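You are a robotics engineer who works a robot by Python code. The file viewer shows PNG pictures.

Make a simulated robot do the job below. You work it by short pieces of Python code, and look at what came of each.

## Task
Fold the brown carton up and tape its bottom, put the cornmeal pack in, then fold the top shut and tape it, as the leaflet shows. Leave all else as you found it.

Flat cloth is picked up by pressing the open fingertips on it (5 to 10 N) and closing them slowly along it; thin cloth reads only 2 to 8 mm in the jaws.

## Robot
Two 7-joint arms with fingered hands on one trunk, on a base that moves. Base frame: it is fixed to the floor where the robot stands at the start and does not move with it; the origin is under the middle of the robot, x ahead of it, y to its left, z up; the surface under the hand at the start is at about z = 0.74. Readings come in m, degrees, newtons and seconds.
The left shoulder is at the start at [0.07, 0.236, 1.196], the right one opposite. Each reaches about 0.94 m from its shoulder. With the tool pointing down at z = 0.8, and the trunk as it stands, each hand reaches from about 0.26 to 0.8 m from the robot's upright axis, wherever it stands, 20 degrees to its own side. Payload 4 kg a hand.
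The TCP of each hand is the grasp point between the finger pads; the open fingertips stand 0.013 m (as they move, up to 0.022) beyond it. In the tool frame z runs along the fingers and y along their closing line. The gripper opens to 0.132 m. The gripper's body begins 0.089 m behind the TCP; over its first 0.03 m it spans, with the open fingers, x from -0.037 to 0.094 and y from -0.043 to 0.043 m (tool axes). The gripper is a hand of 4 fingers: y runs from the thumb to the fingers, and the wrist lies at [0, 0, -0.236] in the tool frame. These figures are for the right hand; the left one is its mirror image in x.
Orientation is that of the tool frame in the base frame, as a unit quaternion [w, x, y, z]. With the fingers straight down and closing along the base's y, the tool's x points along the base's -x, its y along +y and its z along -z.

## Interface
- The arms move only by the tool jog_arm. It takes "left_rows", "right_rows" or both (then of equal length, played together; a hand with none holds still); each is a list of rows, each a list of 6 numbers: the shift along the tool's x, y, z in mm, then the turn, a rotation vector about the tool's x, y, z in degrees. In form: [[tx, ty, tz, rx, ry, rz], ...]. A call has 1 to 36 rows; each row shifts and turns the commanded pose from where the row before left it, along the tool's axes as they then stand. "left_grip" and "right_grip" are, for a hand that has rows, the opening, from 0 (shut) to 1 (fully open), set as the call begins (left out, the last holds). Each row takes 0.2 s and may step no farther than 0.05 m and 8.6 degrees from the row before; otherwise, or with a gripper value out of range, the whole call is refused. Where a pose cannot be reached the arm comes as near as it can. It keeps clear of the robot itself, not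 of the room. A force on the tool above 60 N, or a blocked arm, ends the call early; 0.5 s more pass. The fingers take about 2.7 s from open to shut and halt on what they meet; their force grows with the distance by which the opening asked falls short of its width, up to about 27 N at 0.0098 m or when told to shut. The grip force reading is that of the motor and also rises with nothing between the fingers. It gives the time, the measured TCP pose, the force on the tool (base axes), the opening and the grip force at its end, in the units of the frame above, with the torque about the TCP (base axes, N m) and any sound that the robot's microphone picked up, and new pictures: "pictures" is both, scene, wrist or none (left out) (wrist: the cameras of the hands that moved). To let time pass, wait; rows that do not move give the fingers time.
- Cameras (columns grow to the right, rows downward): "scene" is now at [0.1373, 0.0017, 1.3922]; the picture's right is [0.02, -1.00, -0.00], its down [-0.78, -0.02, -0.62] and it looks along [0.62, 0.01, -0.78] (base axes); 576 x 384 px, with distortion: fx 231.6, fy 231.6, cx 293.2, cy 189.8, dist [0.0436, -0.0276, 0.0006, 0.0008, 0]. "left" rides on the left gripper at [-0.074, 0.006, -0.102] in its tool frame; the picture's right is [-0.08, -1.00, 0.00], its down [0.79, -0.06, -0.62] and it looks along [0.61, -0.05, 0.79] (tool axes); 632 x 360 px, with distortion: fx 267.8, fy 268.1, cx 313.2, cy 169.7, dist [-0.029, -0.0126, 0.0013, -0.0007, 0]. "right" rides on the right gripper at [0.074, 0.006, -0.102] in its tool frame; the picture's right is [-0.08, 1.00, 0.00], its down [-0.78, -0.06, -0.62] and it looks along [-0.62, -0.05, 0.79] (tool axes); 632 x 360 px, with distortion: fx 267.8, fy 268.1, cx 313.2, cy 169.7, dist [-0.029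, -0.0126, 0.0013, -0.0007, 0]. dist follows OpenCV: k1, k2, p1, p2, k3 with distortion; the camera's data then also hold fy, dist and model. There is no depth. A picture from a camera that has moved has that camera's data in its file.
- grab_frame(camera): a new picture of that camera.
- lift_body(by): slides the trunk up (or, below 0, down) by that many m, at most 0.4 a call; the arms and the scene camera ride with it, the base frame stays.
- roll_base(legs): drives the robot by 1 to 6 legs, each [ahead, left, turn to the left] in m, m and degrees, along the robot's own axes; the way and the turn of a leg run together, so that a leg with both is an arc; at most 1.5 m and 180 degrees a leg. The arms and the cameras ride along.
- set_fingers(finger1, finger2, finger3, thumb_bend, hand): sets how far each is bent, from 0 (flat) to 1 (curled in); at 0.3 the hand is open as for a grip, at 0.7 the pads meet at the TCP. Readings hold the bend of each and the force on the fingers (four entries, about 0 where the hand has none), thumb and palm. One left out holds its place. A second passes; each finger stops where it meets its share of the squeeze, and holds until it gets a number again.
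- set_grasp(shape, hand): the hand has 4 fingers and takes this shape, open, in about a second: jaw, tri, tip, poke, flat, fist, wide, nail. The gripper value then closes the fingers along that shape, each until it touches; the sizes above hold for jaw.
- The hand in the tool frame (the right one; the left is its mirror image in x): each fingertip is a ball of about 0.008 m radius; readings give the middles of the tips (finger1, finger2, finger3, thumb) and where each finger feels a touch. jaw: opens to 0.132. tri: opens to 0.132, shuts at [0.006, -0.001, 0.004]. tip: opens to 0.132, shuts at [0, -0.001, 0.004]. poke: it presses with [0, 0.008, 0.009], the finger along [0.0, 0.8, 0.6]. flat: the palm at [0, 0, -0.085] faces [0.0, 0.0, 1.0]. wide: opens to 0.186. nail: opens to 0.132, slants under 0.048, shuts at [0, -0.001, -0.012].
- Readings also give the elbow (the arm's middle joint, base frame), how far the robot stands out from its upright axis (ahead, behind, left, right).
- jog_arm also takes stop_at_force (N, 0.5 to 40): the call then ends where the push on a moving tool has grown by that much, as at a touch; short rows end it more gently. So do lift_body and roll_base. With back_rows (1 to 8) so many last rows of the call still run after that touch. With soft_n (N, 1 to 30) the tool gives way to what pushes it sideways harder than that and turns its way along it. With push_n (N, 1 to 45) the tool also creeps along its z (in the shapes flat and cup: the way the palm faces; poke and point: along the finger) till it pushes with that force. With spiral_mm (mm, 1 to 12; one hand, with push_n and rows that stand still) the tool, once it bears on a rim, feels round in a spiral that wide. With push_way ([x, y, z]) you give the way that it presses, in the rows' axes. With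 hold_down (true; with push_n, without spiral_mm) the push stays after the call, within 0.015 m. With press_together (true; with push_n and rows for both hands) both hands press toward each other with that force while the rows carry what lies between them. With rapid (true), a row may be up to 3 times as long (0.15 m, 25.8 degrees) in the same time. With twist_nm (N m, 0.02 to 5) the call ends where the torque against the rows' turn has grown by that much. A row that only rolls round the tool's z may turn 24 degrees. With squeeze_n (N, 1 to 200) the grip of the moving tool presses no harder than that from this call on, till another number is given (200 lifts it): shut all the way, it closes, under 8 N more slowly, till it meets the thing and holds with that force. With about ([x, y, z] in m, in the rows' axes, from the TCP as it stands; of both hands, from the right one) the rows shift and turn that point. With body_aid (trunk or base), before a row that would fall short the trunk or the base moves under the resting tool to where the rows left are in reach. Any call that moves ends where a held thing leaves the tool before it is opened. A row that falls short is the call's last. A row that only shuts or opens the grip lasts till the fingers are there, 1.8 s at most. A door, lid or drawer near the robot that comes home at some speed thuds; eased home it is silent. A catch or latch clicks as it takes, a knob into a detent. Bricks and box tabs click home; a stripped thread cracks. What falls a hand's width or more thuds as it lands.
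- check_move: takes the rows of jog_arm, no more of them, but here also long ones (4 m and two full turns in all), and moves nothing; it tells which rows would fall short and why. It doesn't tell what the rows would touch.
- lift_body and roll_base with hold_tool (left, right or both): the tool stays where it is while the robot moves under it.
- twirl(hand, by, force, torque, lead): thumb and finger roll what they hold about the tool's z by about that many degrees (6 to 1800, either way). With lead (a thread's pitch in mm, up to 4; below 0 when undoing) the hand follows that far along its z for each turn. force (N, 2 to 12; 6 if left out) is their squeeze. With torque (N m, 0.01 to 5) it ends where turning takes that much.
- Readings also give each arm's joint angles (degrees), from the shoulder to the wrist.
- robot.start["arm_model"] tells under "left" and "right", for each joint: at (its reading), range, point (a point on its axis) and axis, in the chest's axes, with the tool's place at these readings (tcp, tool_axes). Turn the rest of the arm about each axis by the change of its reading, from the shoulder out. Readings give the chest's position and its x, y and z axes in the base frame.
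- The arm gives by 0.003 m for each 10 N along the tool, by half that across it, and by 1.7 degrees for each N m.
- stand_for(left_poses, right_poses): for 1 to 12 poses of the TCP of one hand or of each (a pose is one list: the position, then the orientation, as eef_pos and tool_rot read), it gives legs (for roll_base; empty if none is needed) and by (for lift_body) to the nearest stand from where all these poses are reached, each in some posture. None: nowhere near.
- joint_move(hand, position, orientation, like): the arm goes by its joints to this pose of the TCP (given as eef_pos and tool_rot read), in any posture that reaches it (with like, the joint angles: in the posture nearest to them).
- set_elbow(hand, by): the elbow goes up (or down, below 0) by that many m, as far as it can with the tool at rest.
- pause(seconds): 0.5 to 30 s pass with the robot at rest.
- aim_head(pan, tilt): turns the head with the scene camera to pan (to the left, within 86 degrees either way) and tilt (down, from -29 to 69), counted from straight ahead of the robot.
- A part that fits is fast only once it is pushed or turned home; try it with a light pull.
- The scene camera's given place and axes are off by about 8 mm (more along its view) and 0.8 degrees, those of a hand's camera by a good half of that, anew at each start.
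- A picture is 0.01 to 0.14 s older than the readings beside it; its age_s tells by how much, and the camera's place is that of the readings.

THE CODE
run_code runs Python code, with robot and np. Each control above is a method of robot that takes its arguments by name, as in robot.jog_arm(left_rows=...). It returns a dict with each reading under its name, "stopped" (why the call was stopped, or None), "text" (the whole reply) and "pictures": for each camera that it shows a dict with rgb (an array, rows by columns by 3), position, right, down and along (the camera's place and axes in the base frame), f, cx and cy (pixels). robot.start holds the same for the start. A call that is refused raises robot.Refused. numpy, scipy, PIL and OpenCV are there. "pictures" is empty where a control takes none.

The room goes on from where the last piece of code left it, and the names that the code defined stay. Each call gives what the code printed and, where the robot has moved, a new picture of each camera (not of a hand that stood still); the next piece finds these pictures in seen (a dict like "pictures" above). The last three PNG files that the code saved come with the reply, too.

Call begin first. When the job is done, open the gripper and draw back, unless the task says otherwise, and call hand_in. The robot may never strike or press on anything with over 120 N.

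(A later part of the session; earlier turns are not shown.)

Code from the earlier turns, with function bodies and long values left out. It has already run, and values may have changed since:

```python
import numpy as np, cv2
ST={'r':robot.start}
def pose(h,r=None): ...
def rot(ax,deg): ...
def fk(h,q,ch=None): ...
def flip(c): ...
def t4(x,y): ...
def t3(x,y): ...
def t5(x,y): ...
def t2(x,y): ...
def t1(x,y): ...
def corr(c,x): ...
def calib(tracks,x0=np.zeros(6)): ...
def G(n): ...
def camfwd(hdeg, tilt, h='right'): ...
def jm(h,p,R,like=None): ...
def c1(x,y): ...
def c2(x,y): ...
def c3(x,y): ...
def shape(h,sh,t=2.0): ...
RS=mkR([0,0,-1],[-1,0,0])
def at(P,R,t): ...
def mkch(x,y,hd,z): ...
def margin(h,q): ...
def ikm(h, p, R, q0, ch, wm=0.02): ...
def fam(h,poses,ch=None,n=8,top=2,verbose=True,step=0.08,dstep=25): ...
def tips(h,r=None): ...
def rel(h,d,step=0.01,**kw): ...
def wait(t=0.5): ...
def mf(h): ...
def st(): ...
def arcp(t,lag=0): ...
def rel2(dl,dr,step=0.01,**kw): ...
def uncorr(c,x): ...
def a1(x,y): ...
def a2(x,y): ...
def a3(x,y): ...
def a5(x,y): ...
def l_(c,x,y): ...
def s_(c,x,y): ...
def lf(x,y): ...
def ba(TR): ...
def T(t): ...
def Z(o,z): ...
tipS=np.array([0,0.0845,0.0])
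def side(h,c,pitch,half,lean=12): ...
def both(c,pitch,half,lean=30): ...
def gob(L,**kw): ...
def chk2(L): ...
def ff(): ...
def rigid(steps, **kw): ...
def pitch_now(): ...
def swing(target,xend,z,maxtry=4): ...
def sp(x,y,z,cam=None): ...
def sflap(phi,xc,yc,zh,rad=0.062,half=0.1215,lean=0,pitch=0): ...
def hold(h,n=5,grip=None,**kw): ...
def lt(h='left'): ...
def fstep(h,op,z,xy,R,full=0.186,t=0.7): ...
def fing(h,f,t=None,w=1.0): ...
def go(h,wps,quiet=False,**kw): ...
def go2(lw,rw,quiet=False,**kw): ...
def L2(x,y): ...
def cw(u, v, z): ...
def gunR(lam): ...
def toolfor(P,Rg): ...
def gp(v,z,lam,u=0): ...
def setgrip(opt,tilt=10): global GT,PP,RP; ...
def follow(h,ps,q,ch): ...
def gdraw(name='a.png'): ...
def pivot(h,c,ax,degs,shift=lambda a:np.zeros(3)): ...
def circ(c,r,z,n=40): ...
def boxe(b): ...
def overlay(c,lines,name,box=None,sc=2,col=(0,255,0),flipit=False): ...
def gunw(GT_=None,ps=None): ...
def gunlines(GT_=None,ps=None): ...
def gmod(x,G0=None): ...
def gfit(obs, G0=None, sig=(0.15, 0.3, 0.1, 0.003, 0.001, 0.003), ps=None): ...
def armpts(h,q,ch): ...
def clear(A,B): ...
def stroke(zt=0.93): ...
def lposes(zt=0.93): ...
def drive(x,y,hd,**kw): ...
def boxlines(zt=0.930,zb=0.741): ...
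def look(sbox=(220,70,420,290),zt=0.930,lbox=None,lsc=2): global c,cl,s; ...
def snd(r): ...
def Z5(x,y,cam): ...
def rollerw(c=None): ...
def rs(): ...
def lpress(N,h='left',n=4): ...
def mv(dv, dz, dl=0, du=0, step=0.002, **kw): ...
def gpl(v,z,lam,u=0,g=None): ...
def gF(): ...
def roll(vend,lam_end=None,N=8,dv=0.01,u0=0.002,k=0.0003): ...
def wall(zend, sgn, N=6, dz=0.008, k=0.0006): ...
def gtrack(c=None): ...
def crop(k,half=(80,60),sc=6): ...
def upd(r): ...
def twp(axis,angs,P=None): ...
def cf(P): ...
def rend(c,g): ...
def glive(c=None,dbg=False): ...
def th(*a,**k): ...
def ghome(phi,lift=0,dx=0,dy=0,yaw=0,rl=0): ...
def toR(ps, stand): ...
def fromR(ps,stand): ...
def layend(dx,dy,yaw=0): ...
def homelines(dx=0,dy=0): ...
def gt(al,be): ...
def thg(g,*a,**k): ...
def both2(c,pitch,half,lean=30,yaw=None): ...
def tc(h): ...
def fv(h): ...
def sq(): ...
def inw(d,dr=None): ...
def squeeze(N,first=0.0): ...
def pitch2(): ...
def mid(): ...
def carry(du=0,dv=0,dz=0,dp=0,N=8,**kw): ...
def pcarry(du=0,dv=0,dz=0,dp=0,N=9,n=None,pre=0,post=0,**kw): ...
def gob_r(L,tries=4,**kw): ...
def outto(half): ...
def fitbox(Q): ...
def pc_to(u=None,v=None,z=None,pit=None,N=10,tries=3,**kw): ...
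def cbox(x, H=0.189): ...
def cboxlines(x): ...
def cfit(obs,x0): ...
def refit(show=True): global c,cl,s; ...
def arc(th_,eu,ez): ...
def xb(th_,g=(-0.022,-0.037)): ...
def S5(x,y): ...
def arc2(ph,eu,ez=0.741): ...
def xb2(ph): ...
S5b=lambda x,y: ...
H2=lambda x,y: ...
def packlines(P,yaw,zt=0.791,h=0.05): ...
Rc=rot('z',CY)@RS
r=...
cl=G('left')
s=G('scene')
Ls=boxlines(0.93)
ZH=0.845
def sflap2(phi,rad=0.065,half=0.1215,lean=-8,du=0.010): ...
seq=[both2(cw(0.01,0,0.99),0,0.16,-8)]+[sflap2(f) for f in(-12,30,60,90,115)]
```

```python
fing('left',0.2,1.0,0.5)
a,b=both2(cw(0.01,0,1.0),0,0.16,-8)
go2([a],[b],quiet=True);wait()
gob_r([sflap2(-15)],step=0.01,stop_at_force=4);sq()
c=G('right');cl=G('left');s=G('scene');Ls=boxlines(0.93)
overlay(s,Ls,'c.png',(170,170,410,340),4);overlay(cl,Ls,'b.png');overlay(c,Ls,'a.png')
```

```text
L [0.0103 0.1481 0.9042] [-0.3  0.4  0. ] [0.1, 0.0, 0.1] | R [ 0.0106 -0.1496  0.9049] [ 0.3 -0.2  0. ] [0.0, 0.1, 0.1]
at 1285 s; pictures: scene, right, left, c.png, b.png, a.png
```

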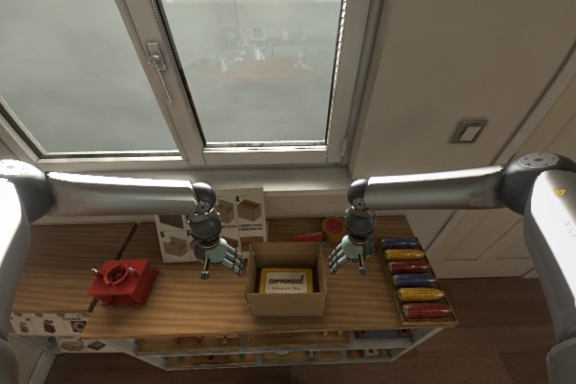

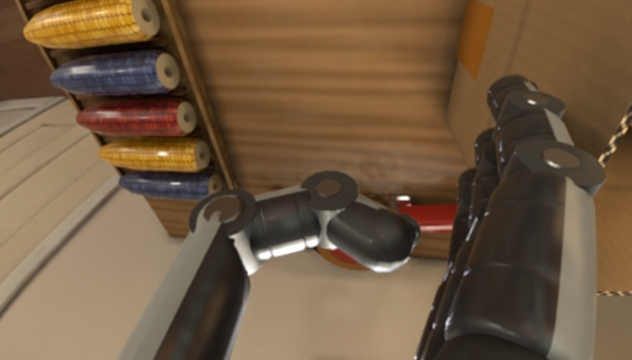

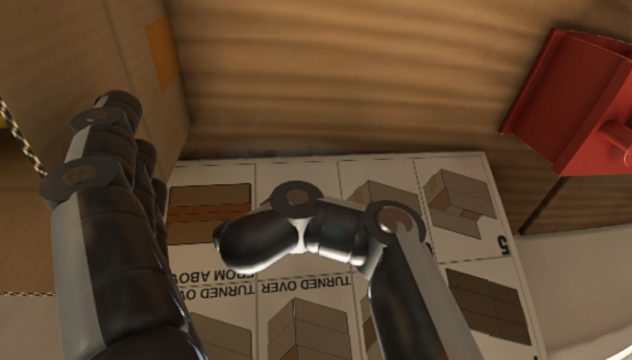

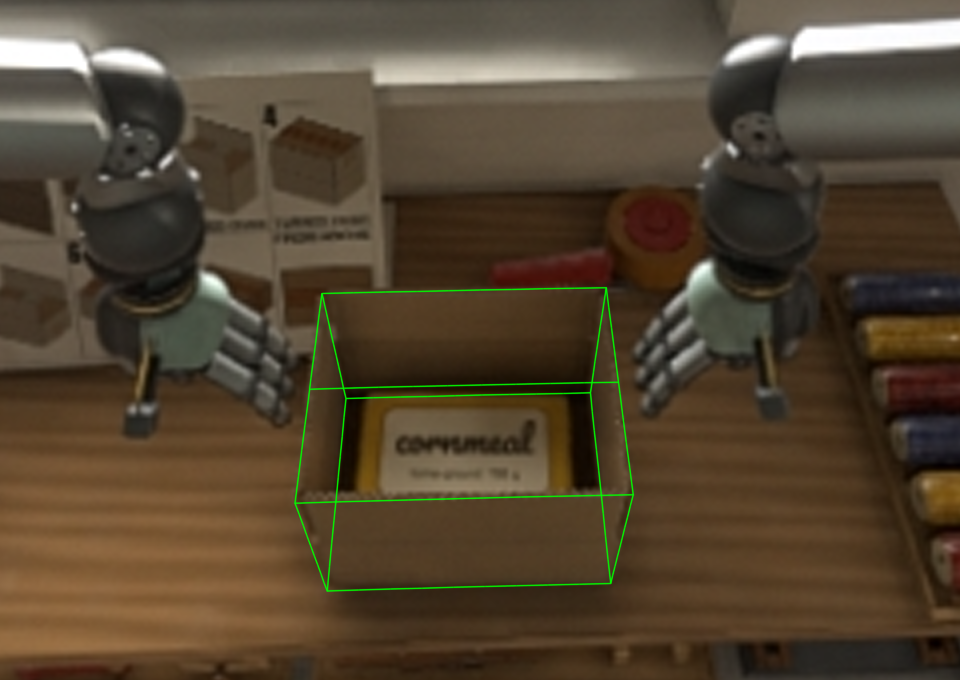

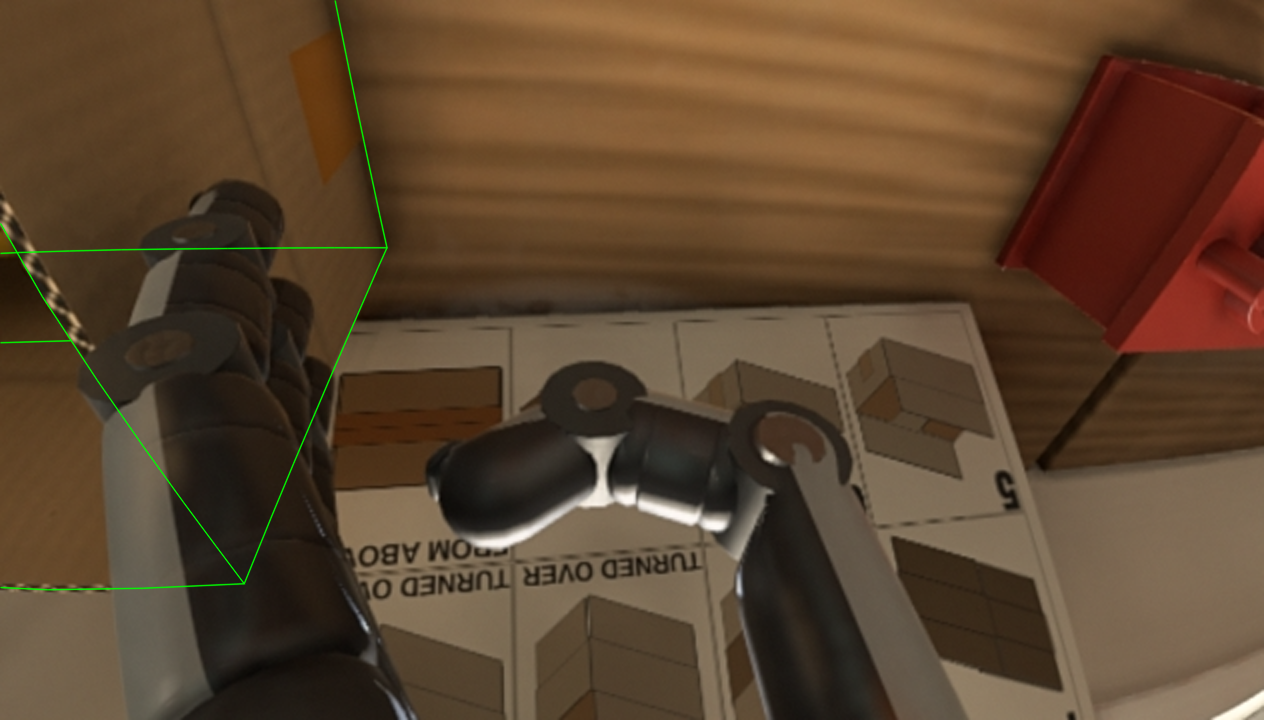

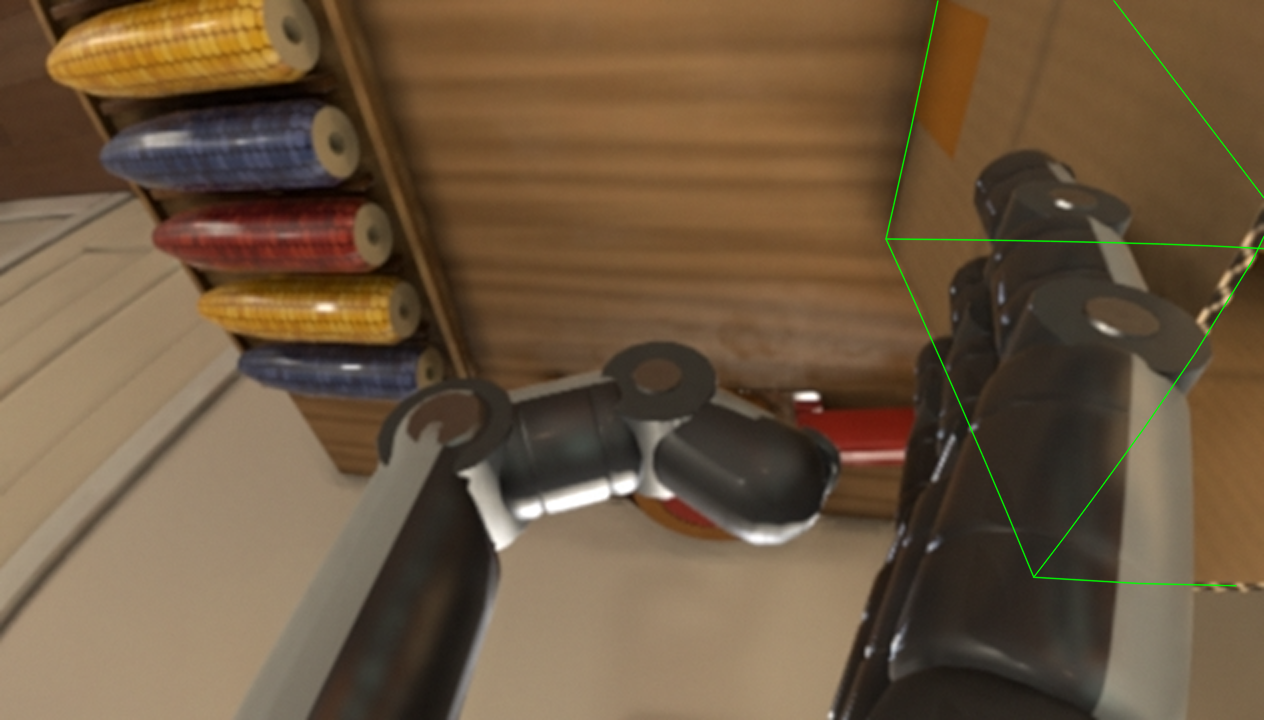

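```python
gob_r([sflap2(f) for f in range(-10,46,5)],step=0.01);sq()
gob_r([sflap2(f) for f in range(50,86,5)],step=0.01);sq();print(ST['r']['left_finger forces'],ST['r']['right_finger forces'])
s=G('scene');overlay(s,boxlines(0.93),'c.png',(170,170,410,340),4)
```

```text
L [0.0107 0.0865 0.8962] [-0.1  2.   2.3] [1.6, 1.2, 0.0] | R [ 0.0091 -0.0894  0.8942] [ 0.2 -3.9  1.3] [0.5, 2.4, 1.3]
STOPPED: stopped in row 7 (left hand): the held thing left the tool; the commanded pose is now the measured one
L [0.0089 0.0537 0.8616] [1.  0.4 2.9] [0.0, 0.0, 2.8] | R [ 0.0094 -0.0626  0.8571] [ 0.7 -0.2  3.2] [0.5, 0.7, 2.1]
[0.0, 0.0, 2.8, 0.1, 0.1, 0.0] [0.5, 0.7, 2.1, 0.0, 0.1, 0.0]
at 1291 s; pictures: scene, right, left, c.png
```

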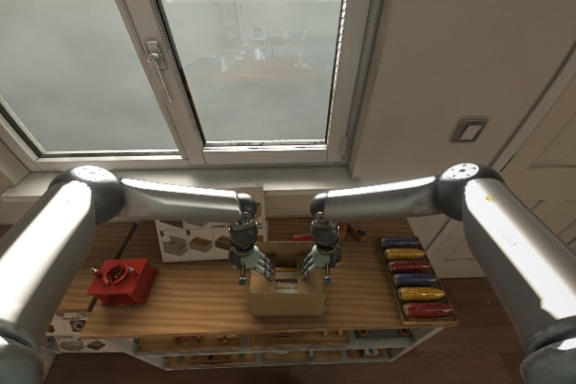

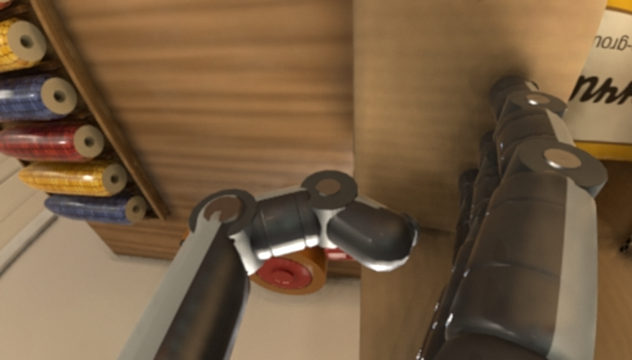

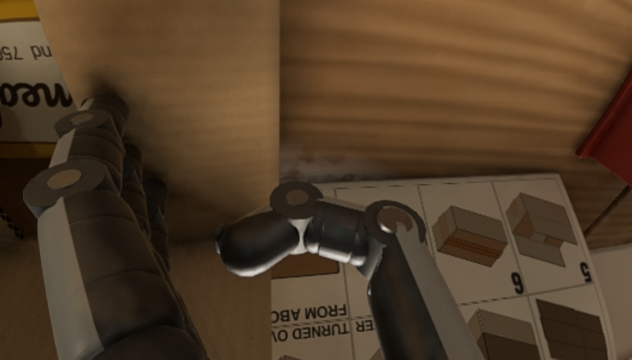

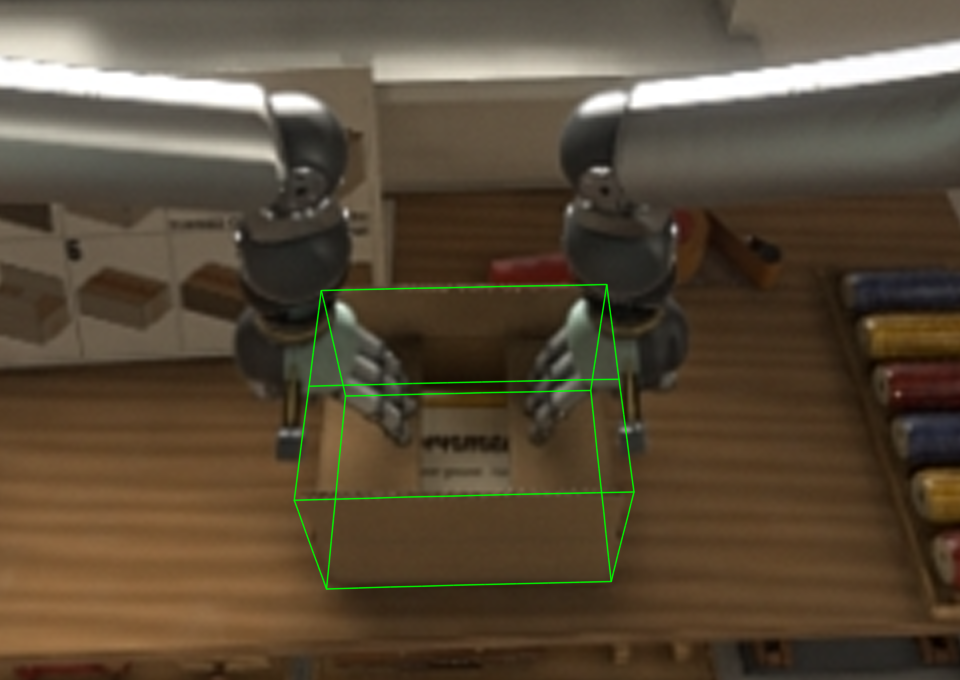

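```python
for f in (95,104,110,114,117):
    gob_r([sflap2(f,du=0.016)],step=0.004);sq()
    if max(mf('left')[2],mf('right')[2])>7: break
print(ST['r']['left_finger forces'],ST['r']['right_finger forces'])
```

```text
L [0.0144 0.0522 0.8476] [-0.6 -1.4  2.9] [1.2, 0.7, 0.2] | R [ 0.015  -0.0591  0.8467] [-1.7 -0.4  2.8] [0.6, 0.1, 2.1]
L [0.0157 0.0577 0.8393] [-1.  -1.9  2.6] [1.4, 1.1, 0.3] | R [ 0.0163 -0.059   0.835 ] [-1.2 -0.2  3.2] [0.6, 0.0, 2.4]
L [0.0183 0.0591 0.83  ] [-0.7 -0.3  2.8] [1.7, 1.1, 0.1] | R [ 0.0164 -0.0591  0.8296] [-0.2 -0.4  2.8] [0.9, 0.0, 2.1]
L [0.0172 0.0579 0.8274] [ 0.7 -0.3  3.1] [1.7, 1.0, 0.1] | R [ 0.0165 -0.0609  0.826 ] [-0.8  0.4  2.5] [0.5, 0.1, 2.3]
L [0.0159 0.0626 0.8247] [ 1.9 -1.3  3.4] [2.1, 1.3, 0.1] | R [ 0.017  -0.0609  0.8216] [-1.1  0.5  5.7] [1.3, 0.2, 3.7]
[2.1, 1.3, 0.1, 0.0, 0.0, 0.0] [1.3, 0.2, 3.7, 0.0, 0.0, 0.1]
at 1298 s; pictures: scene, right, left
```

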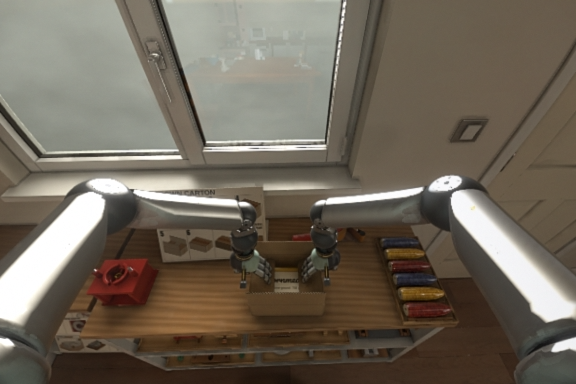

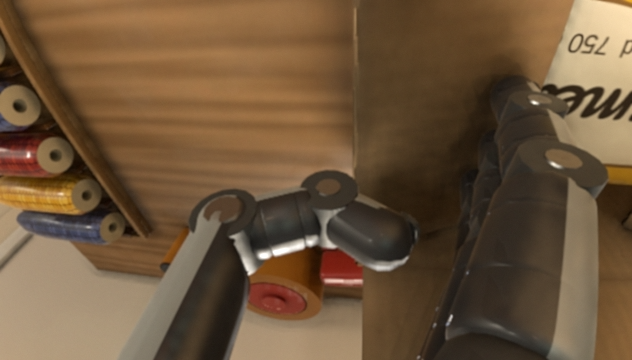

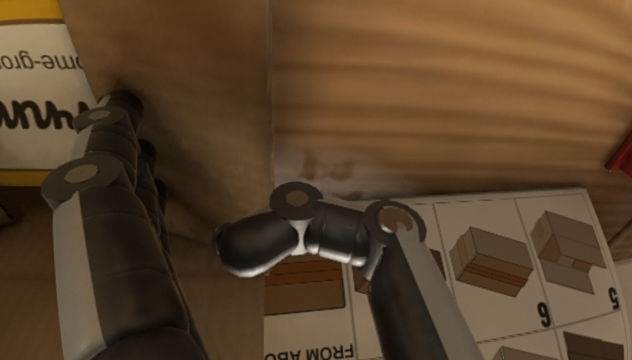

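```python
rel('left',[0,0,-0.002],quiet=True);sq();wait(25);sq()
gob_r([sflap2(100,du=0.014),sflap2(85,du=0.012),sflap2(70,du=0.01)],step=0.008);sq()
gob_r([both2(cw(0.01,0,0.93),0,0.08,-8),both2(cw(0.0,0,0.99),0,0.16,-8)],step=0.02);wait(1)
c=G('right');cl=G('left');s=G('scene');Ls=boxlines(0.848)
overlay(s,Ls,'c.png',(190,180,400,340),5);overlay(cl,Ls,'b.png');overlay(c,Ls,'a.png')
```

```text
L [0.017  0.0609 0.8218] [ 1.8 -1.3  6.2] [3.2, 2.2, 0.6] | R [ 0.0169 -0.0609  0.8215] [-0.7  0.1  5.8] [1.3, 0.2, 3.6]
L [0.0168 0.061  0.8215] [ 1.2 -1.2  5.5] [2.8, 2.1, 0.6] | R [ 0.0167 -0.0609  0.8212] [-1.1  0.2  5. ] [1.0, 0.2, 3.6]
STOPPED: stopped in row 3 (right hand): the held thing left the tool; the commanded pose is now the measured one
STOPPED: stopped in row 4 (left hand): the held thing left the tool; the commanded pose is now the measured one
STOPPED: stopped in row 3 (left hand): the held thing left the tool; the commanded pose is now the measured one
L [0.0089 0.0661 0.8756] [-0.2 -0.2  0.2] [0.0, 0.0, 0.0] | R [ 0.0083 -0.0685  0.8743] [-0.  -0.2  0.2] [0.1, 0.0, 0.0]
at 1333 s; pictures: scene, right, left, c.png, b.png, a.png
```

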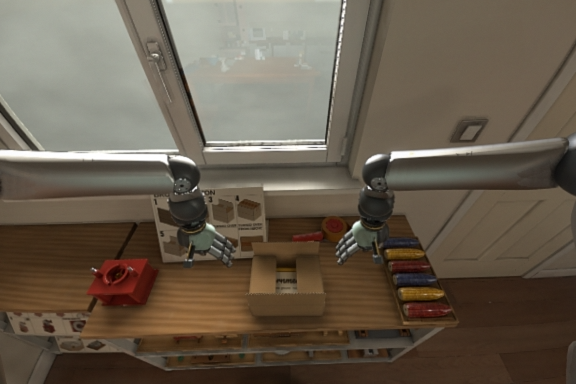

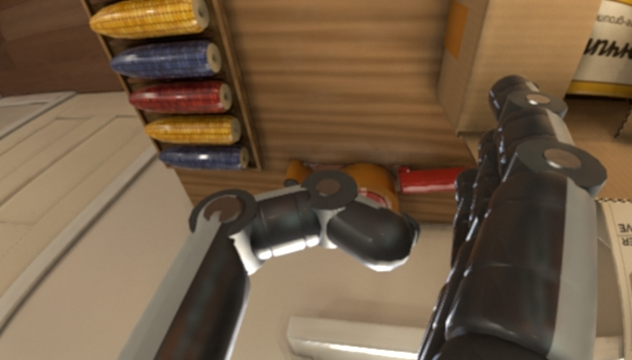

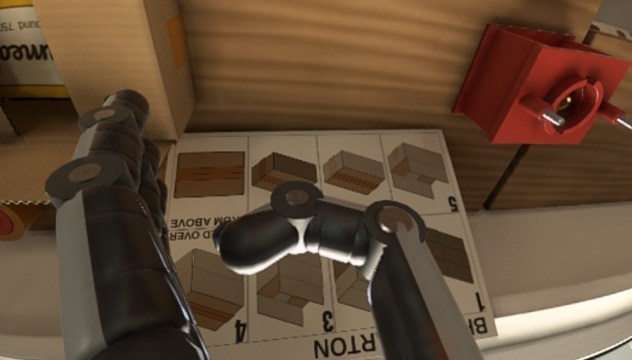

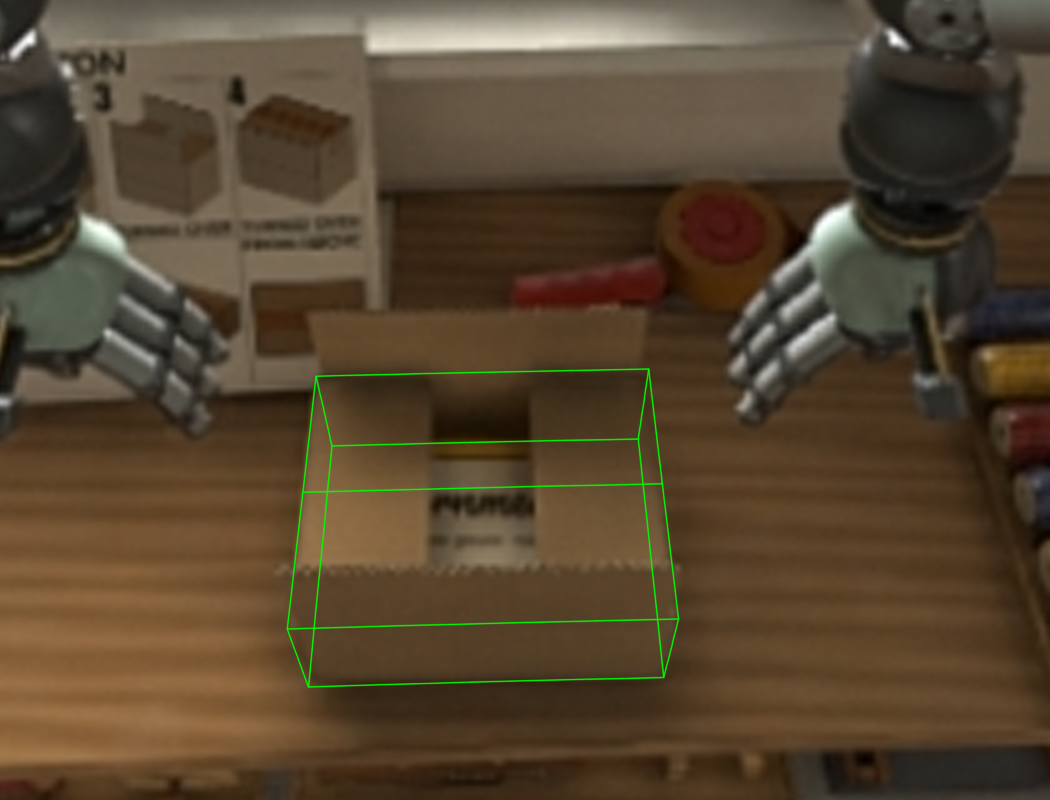

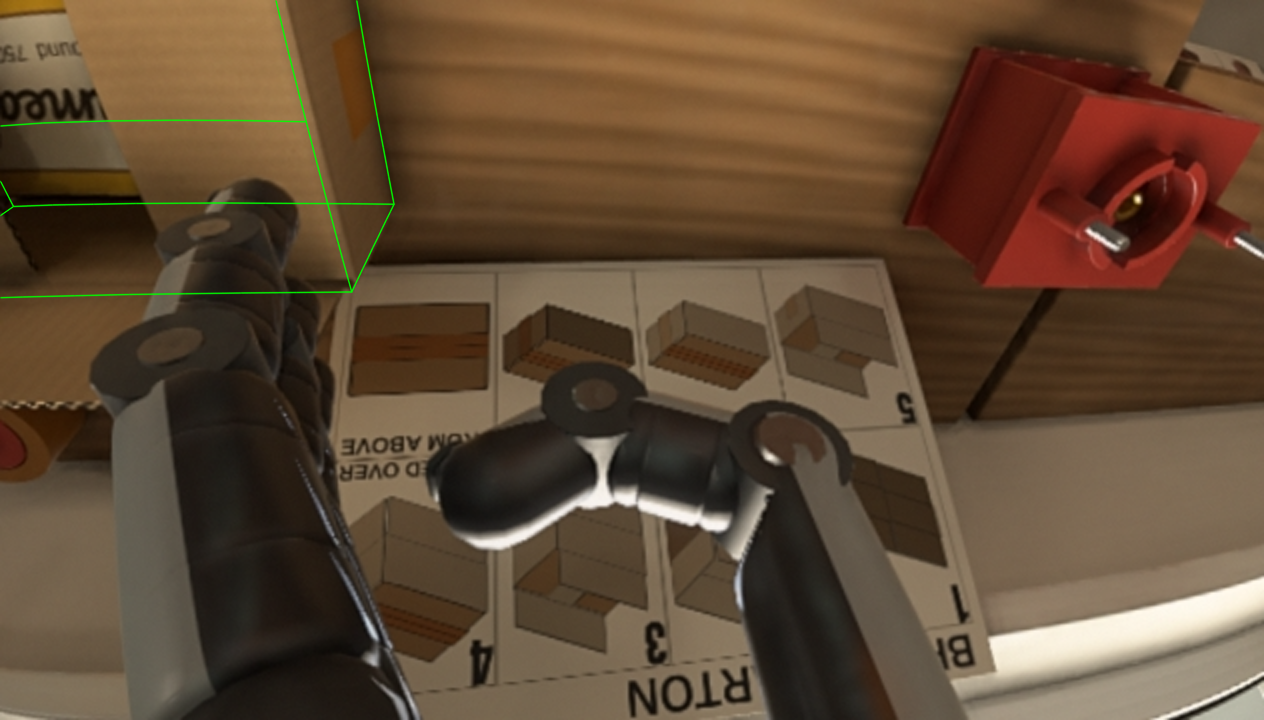

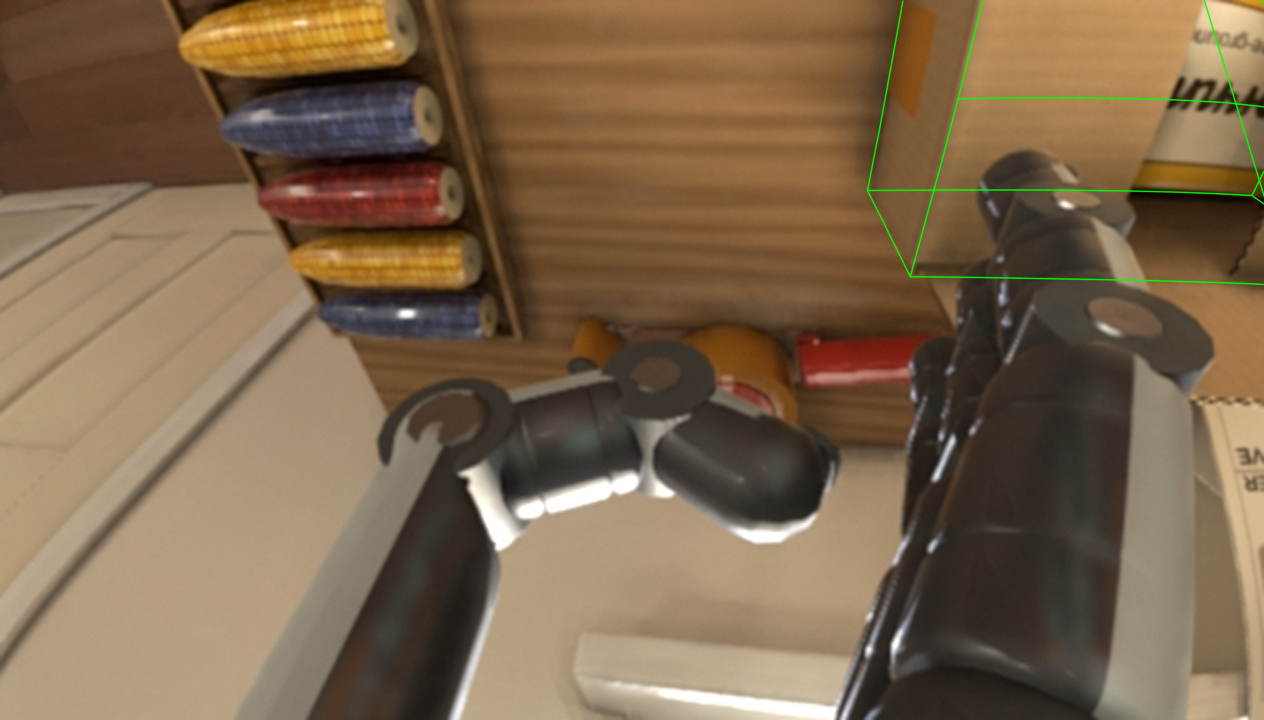

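```python
rel('right',[-0.08,-0.12,0.03],step=0.03,quiet=True)
go('left',[(cw(0,0.16,1.02),Rc),(cw(0,0.05,1.0),Rc)],quiet=True);shape('left','wide',1.0);lt()
print(ST['r']['left_fingertips'])
cl=G('left');overlay(cl,boxlines(0.93),'a.png')
```

```text
[[0.5641, -0.1192, 1.0112], [0.7648, -0.141, 1.0158]] w 0.1854 ff [0.0, 0.1, 0.0, 0.0, 0.1, 0.0] F [0.2, 0.09, 0.08] tcp [ 0.6632 -0.1303  0.9998]
[[-0.0233, 0.1024, -0.0115], [0.0002, 0.0997, -0.0117], [0.0232, 0.1025, -0.0131], [-0.0008, -0.1022, -0.0157]]
at 1341 s; pictures: scene, right, left, a.png
```

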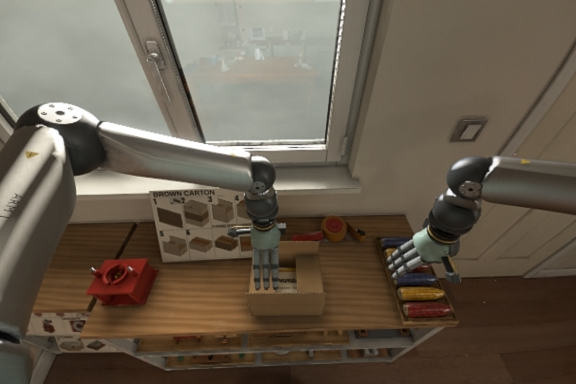

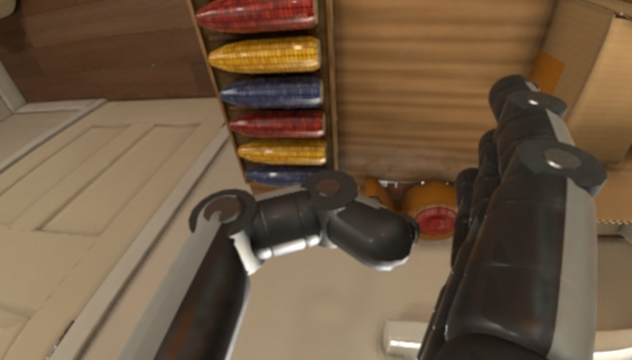

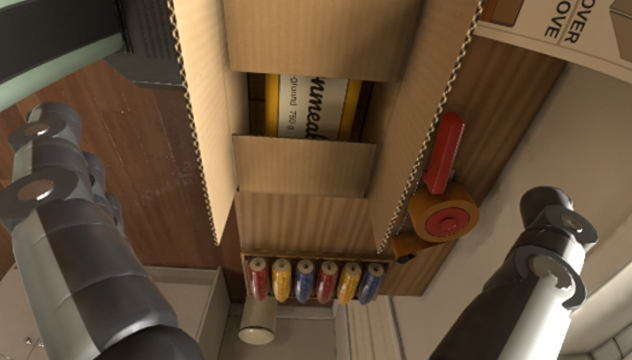

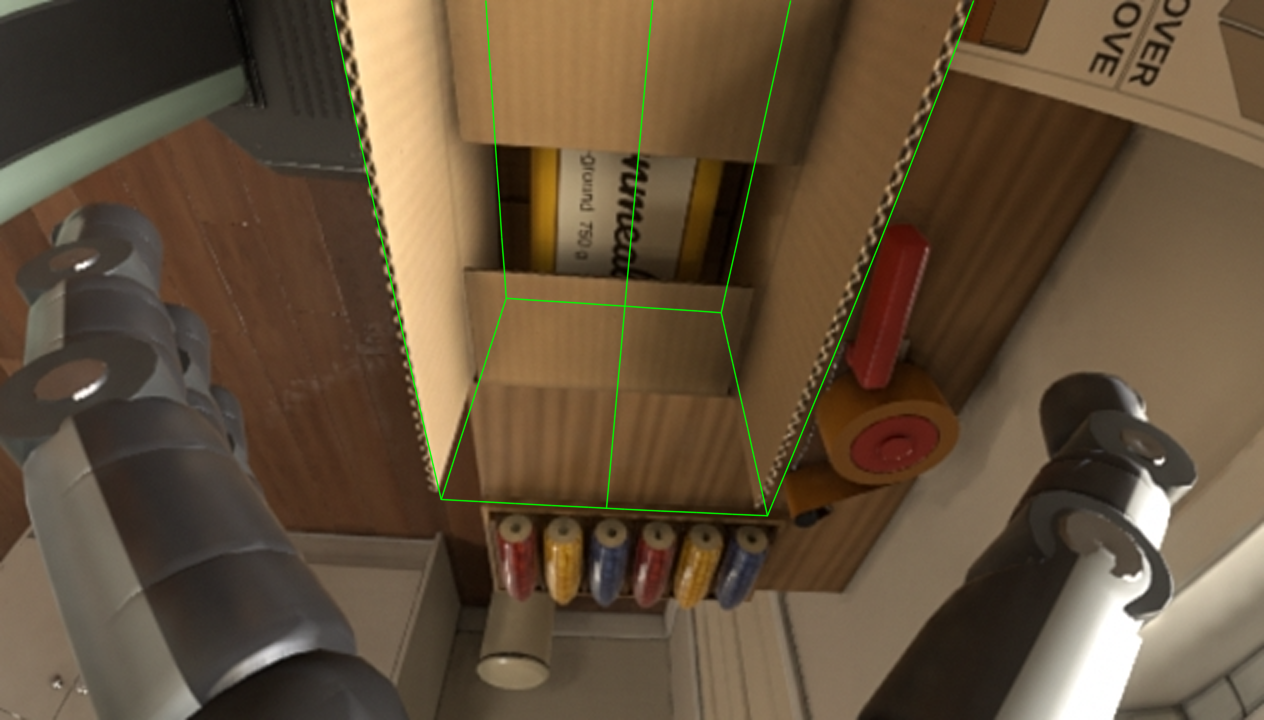

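```python
Rc=rot('z',-6.8)@RS
go('left',[(cw(-0.002,0,0.95),Rc)],quiet=True,step=0.015)
r=go('left',[(cw(-0.002,0,0.905),Rc)],step=0.004,stop_at_force=3,quiet=True);lt()
for g in (0.85,0.72,0.6):
    hold('left',5,grip=g);lt();print('  ',np.array([cf(t) for t in tips('left')]).round(4).tolist(),ST['r']['left_bend'])
cl=G('left');overlay(cl,boxlines(0.848),'a.png')
```

```text
[[0.5494, -0.1643, 0.92], [0.7544, -0.1891, 0.9206]] w 0.1858 ff [0.3, 0.5, 0.5, 0.1, 0.3, 0.0] F [-0.5, 0.44, 1.46] tcp [ 0.6528 -0.1773  0.9055]
[[0.5593, -0.166, 0.9142], [0.749, -0.1891, 0.917]] w 0.1748 ff [1.1, 1.3, 0.6, 0.0, 2.1, 0.1] F [-0.5, 0.04, 3.47] tcp [ 0.6535 -0.178   0.907 ]
   [[-0.0952, 0.0229, 0.9146], [-0.0968, 0.0004, 0.9142], [-0.0949, -0.0228, 0.9138], [0.0943, -0.0014, 0.917]] [0.11, 0.11, 0.12, 0.0]
[[0.5626, -0.1664, 0.9137], [0.7483, -0.1893, 0.9168]] w 0.1731 ff [1.6, 0.3, 1.4, 0.0, 2.2, 0.1] F [-0.45, 0.12, 4.28] tcp [ 0.6535 -0.178   0.9075]
   [[-0.0937, 0.0223, 0.9137], [-0.0935, 0.0003, 0.9137], [-0.0944, -0.0237, 0.9134], [0.0936, -0.0017, 0.9168]] [0.13, 0.13, 0.13, 0.0]
[[0.5631, -0.1662, 0.9138], [0.7472, -0.1898, 0.9167]] w 0.1697 ff [1.0, 0.1, 1.9, 0.1, 2.8, 0.1] F [-0.21, 0.65, 5.03] tcp [ 0.6536 -0.1781  0.9075]
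   [[-0.091, 0.0225, 0.912], [-0.0931, 0.0006, 0.9138], [-0.0919, -0.023, 0.9129], [0.0925, -0.0023, 0.9167]] [0.16, 0.15, 0.15, 0.0]
at 1352 s; pictures: scene, left, a.png
```

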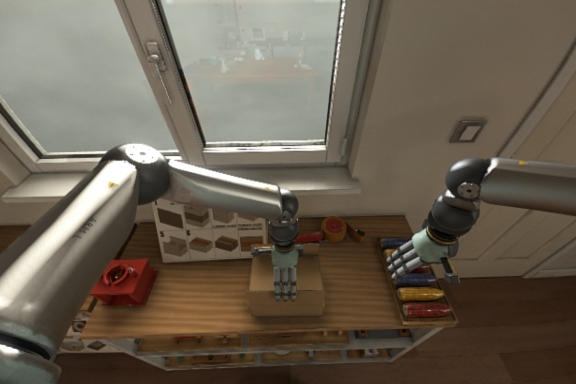

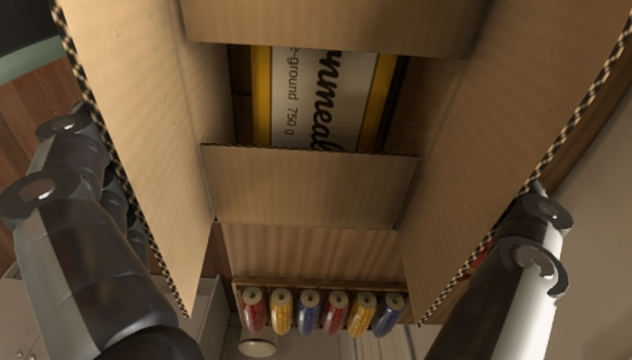

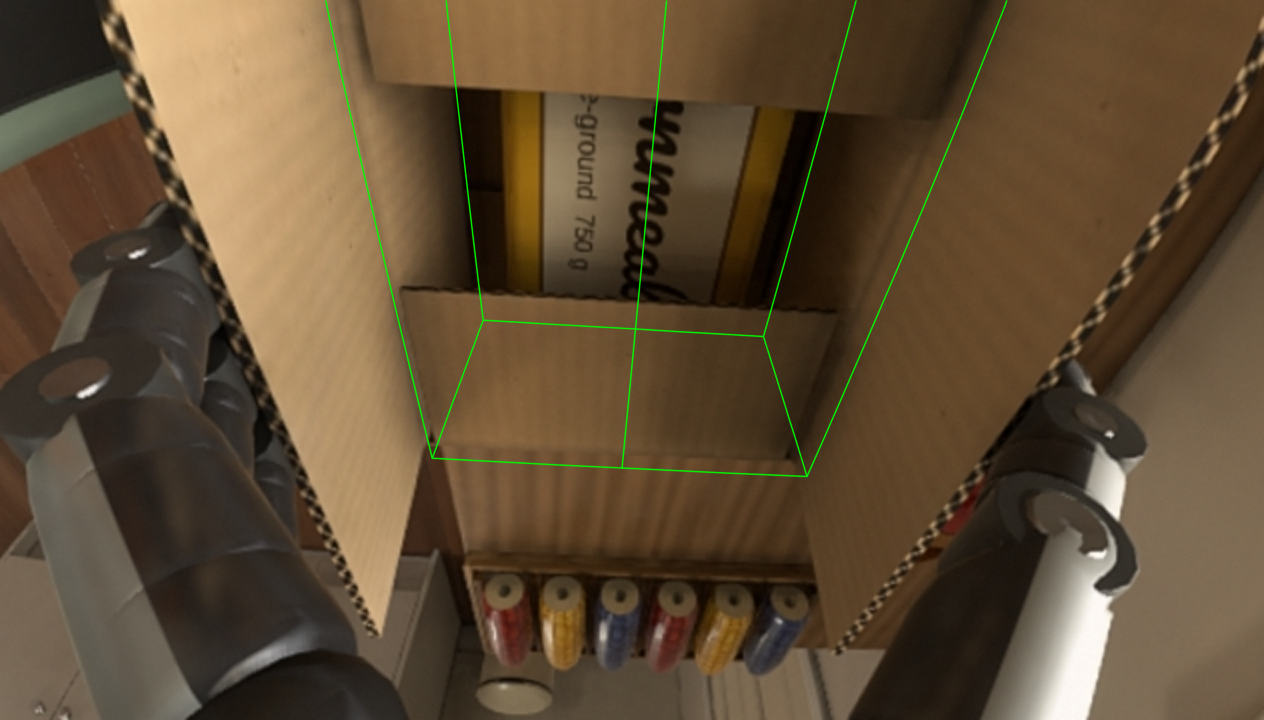

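```python
def lq():
    r=wait(0.5);T=np.array([cf(t) for t in tips('left')]);print('fing',T[:3].mean(0)[[0,2]].round(4),'thumb',T[3][[0,2]].round(4),'bend',r['left_bend'],'ff',r['left_finger forces'][:5],'F',fv('left').round(1),'tcp',cf(pose('left')[0]).round(4))
for g in (0.5,0.5,0.4,0.4):
    hold('left',8,grip=g);lq()
cl=G('left');overlay(cl,boxlines(0.848),'a.png')
```

```text
fing [-0.092   0.9129] thumb [0.0925 0.9167] bend [0.16, 0.15, 0.15, 0.0] ff [0.9, 0.0, 1.8, 0.0, 2.9] F [-0.6  0.1  4.6] tcp [-0.0018 -0.0012  0.9075]
fing [-0.092   0.9129] thumb [0.0925 0.9167] bend [0.16, 0.15, 0.15, 0.0] ff [0.9, 0.2, 2.0, 0.0, 2.8] F [-0.4  0.5  5.1] tcp [-0.0018 -0.0012  0.9075]
fing [-0.092   0.9129] thumb [0.0925 0.9167] bend [0.16, 0.15, 0.15, 0.0] ff [1.0, 0.1, 1.8, 0.0, 2.8] F [-0.3  0.4  4.7] tcp [-0.0018 -0.0012  0.9075]
fing [-0.092   0.9129] thumb [0.0925 0.9167] bend [0.16, 0.15, 0.15, 0.0] ff [1.0, 0.1, 1.7, 0.0, 2.9] F [-0.4  0.7  4.7] tcp [-0.0018 -0.0012  0.9075]
at 1361 s; pictures: scene, a.png
```

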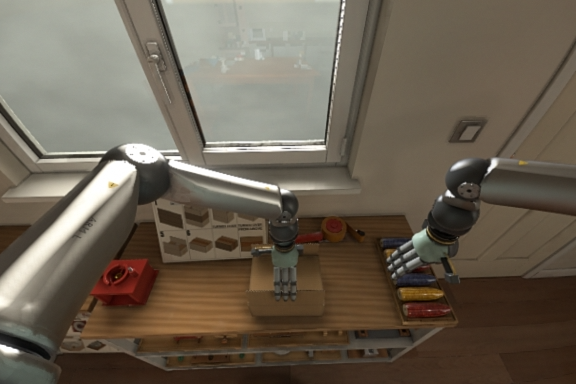

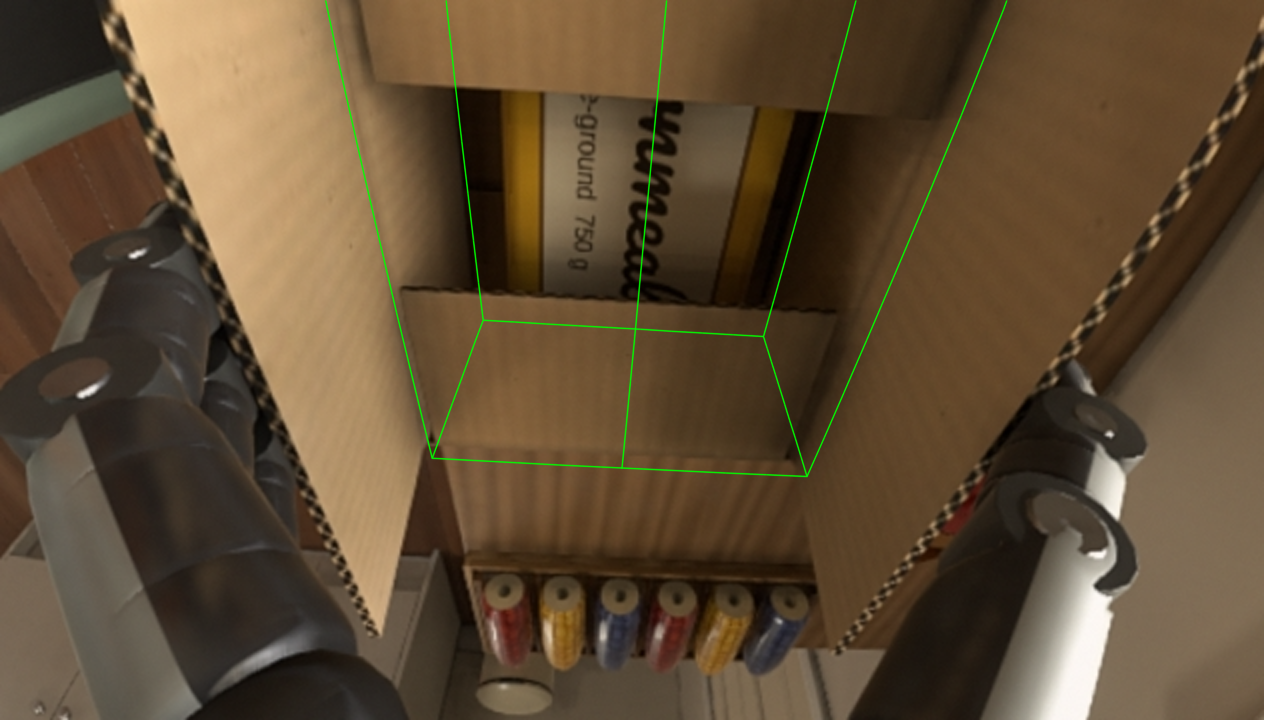

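```python
rel('left',[0,0,0.003],quiet=True);lq()
fing('left',0.25,0.25,0.5);lq()
cl=G('left');overlay(cl,boxlines(0.848),'a.png')
```

```text
fing [-0.0923  0.9139] thumb [0.0909 0.9172] bend [0.16, 0.15, 0.15, 0.0] ff [0.7, 0.0, 1.2, 0.1, 1.8] F [ 0.  -0.7  0.5] tcp [-0.0021 -0.0003  0.9084]
fing [-0.0858  0.9105] thumb [0.0884 0.9169] bend [0.2, 0.21, 0.22, 0.08] ff [0.0, 3.0, 1.1, 0.0, 3.5] F [-0.6  0.3  6.7] tcp [-0.0023 -0.0014  0.9106]
at 1364 s; pictures: scene, left, a.png
```

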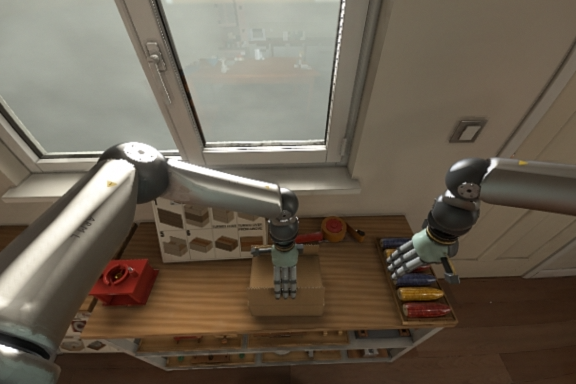

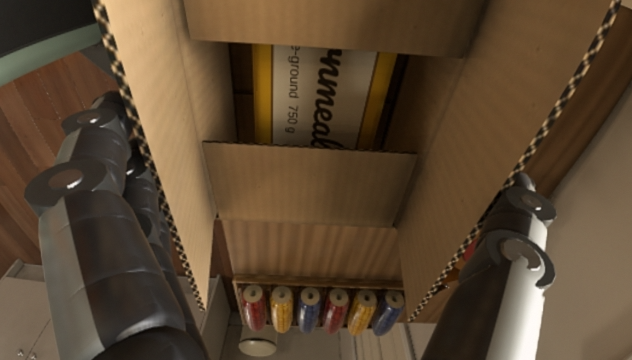

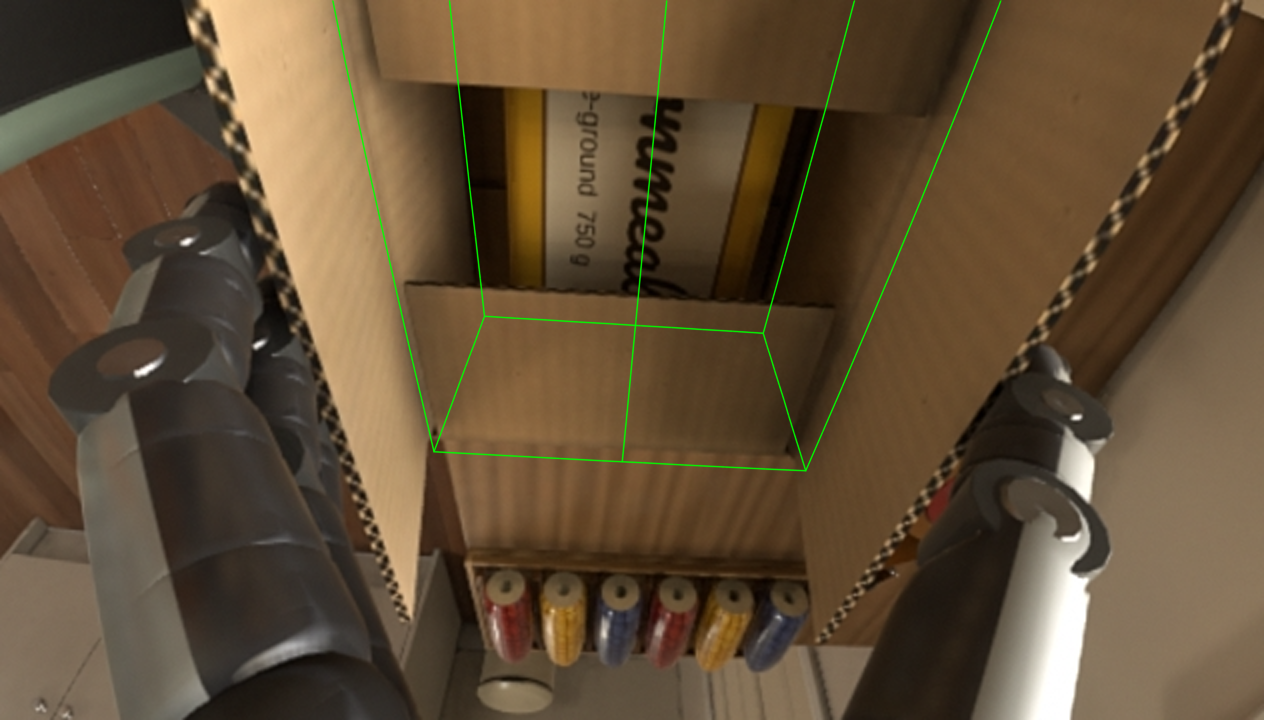

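```python
def lq():
    r=wait(0.5);T=np.array([cf(t) for t in tips('left')]);a=T[:3].mean(0);b=T[3]
    def ar(t):
        d=np.array([0.086-abs(t[0]),t[2]-ZH]);rr=np.linalg.norm(d);return (round(float(np.degrees(np.arctan2(d[0],d[1])+np.arcsin(0.010/rr)))),round(float(rr),3))
    print('fing',a[[0,2]].round(4),ar(a),'thumb',b[[0,2]].round(4),ar(b),'bend',r['left_bend'],'ff',r['left_finger forces'][:5],'F',fv('left').round(1),'tcp',cf(pose('left')[0]).round(4));return ar(a),ar(b)
for f in (0.27,0.32,0.36):
    if mf('left')[2]>4 and pose('left')[0][2]<0.917: rel('left',[0,0,0.003],quiet=True)
    fing('left',f,f,0.5);lq()
cl=G('left');overlay(cl,boxlines(0.848),'a.png')
```

```text
fing [-0.0812  0.9078] (14, 0.063) thumb [0.0829 0.9147] (11, 0.07) bend [0.27, 0.27, 0.27, 0.19] ff [1.3, 1.5, 1.5, 0.0, 4.0] F [-1.2 -1.2  4.6] tcp [-0.0042 -0.0012  0.912 ]
fing [-0.0788  0.9107] (15, 0.066) thumb [0.0778 0.9143] (15, 0.07) bend [0.29, 0.29, 0.29, 0.14] ff [1.8, 0.8, 2.3, 0.0, 3.3] F [-1.6 -0.8 -0.1] tcp [-0.0034  0.0001  0.9145]
fing [-0.0787  0.9101] (15, 0.066) thumb [0.0789 0.9133] (14, 0.069) bend [0.3, 0.3, 0.3, 0.24] ff [1.2, 1.4, 1.9, 0.0, 4.0] F [-2.2 -0.7  1.8] tcp [-0.0046  0.0014  0.9129]
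at 1371 s; pictures: scene, left, a.png
```

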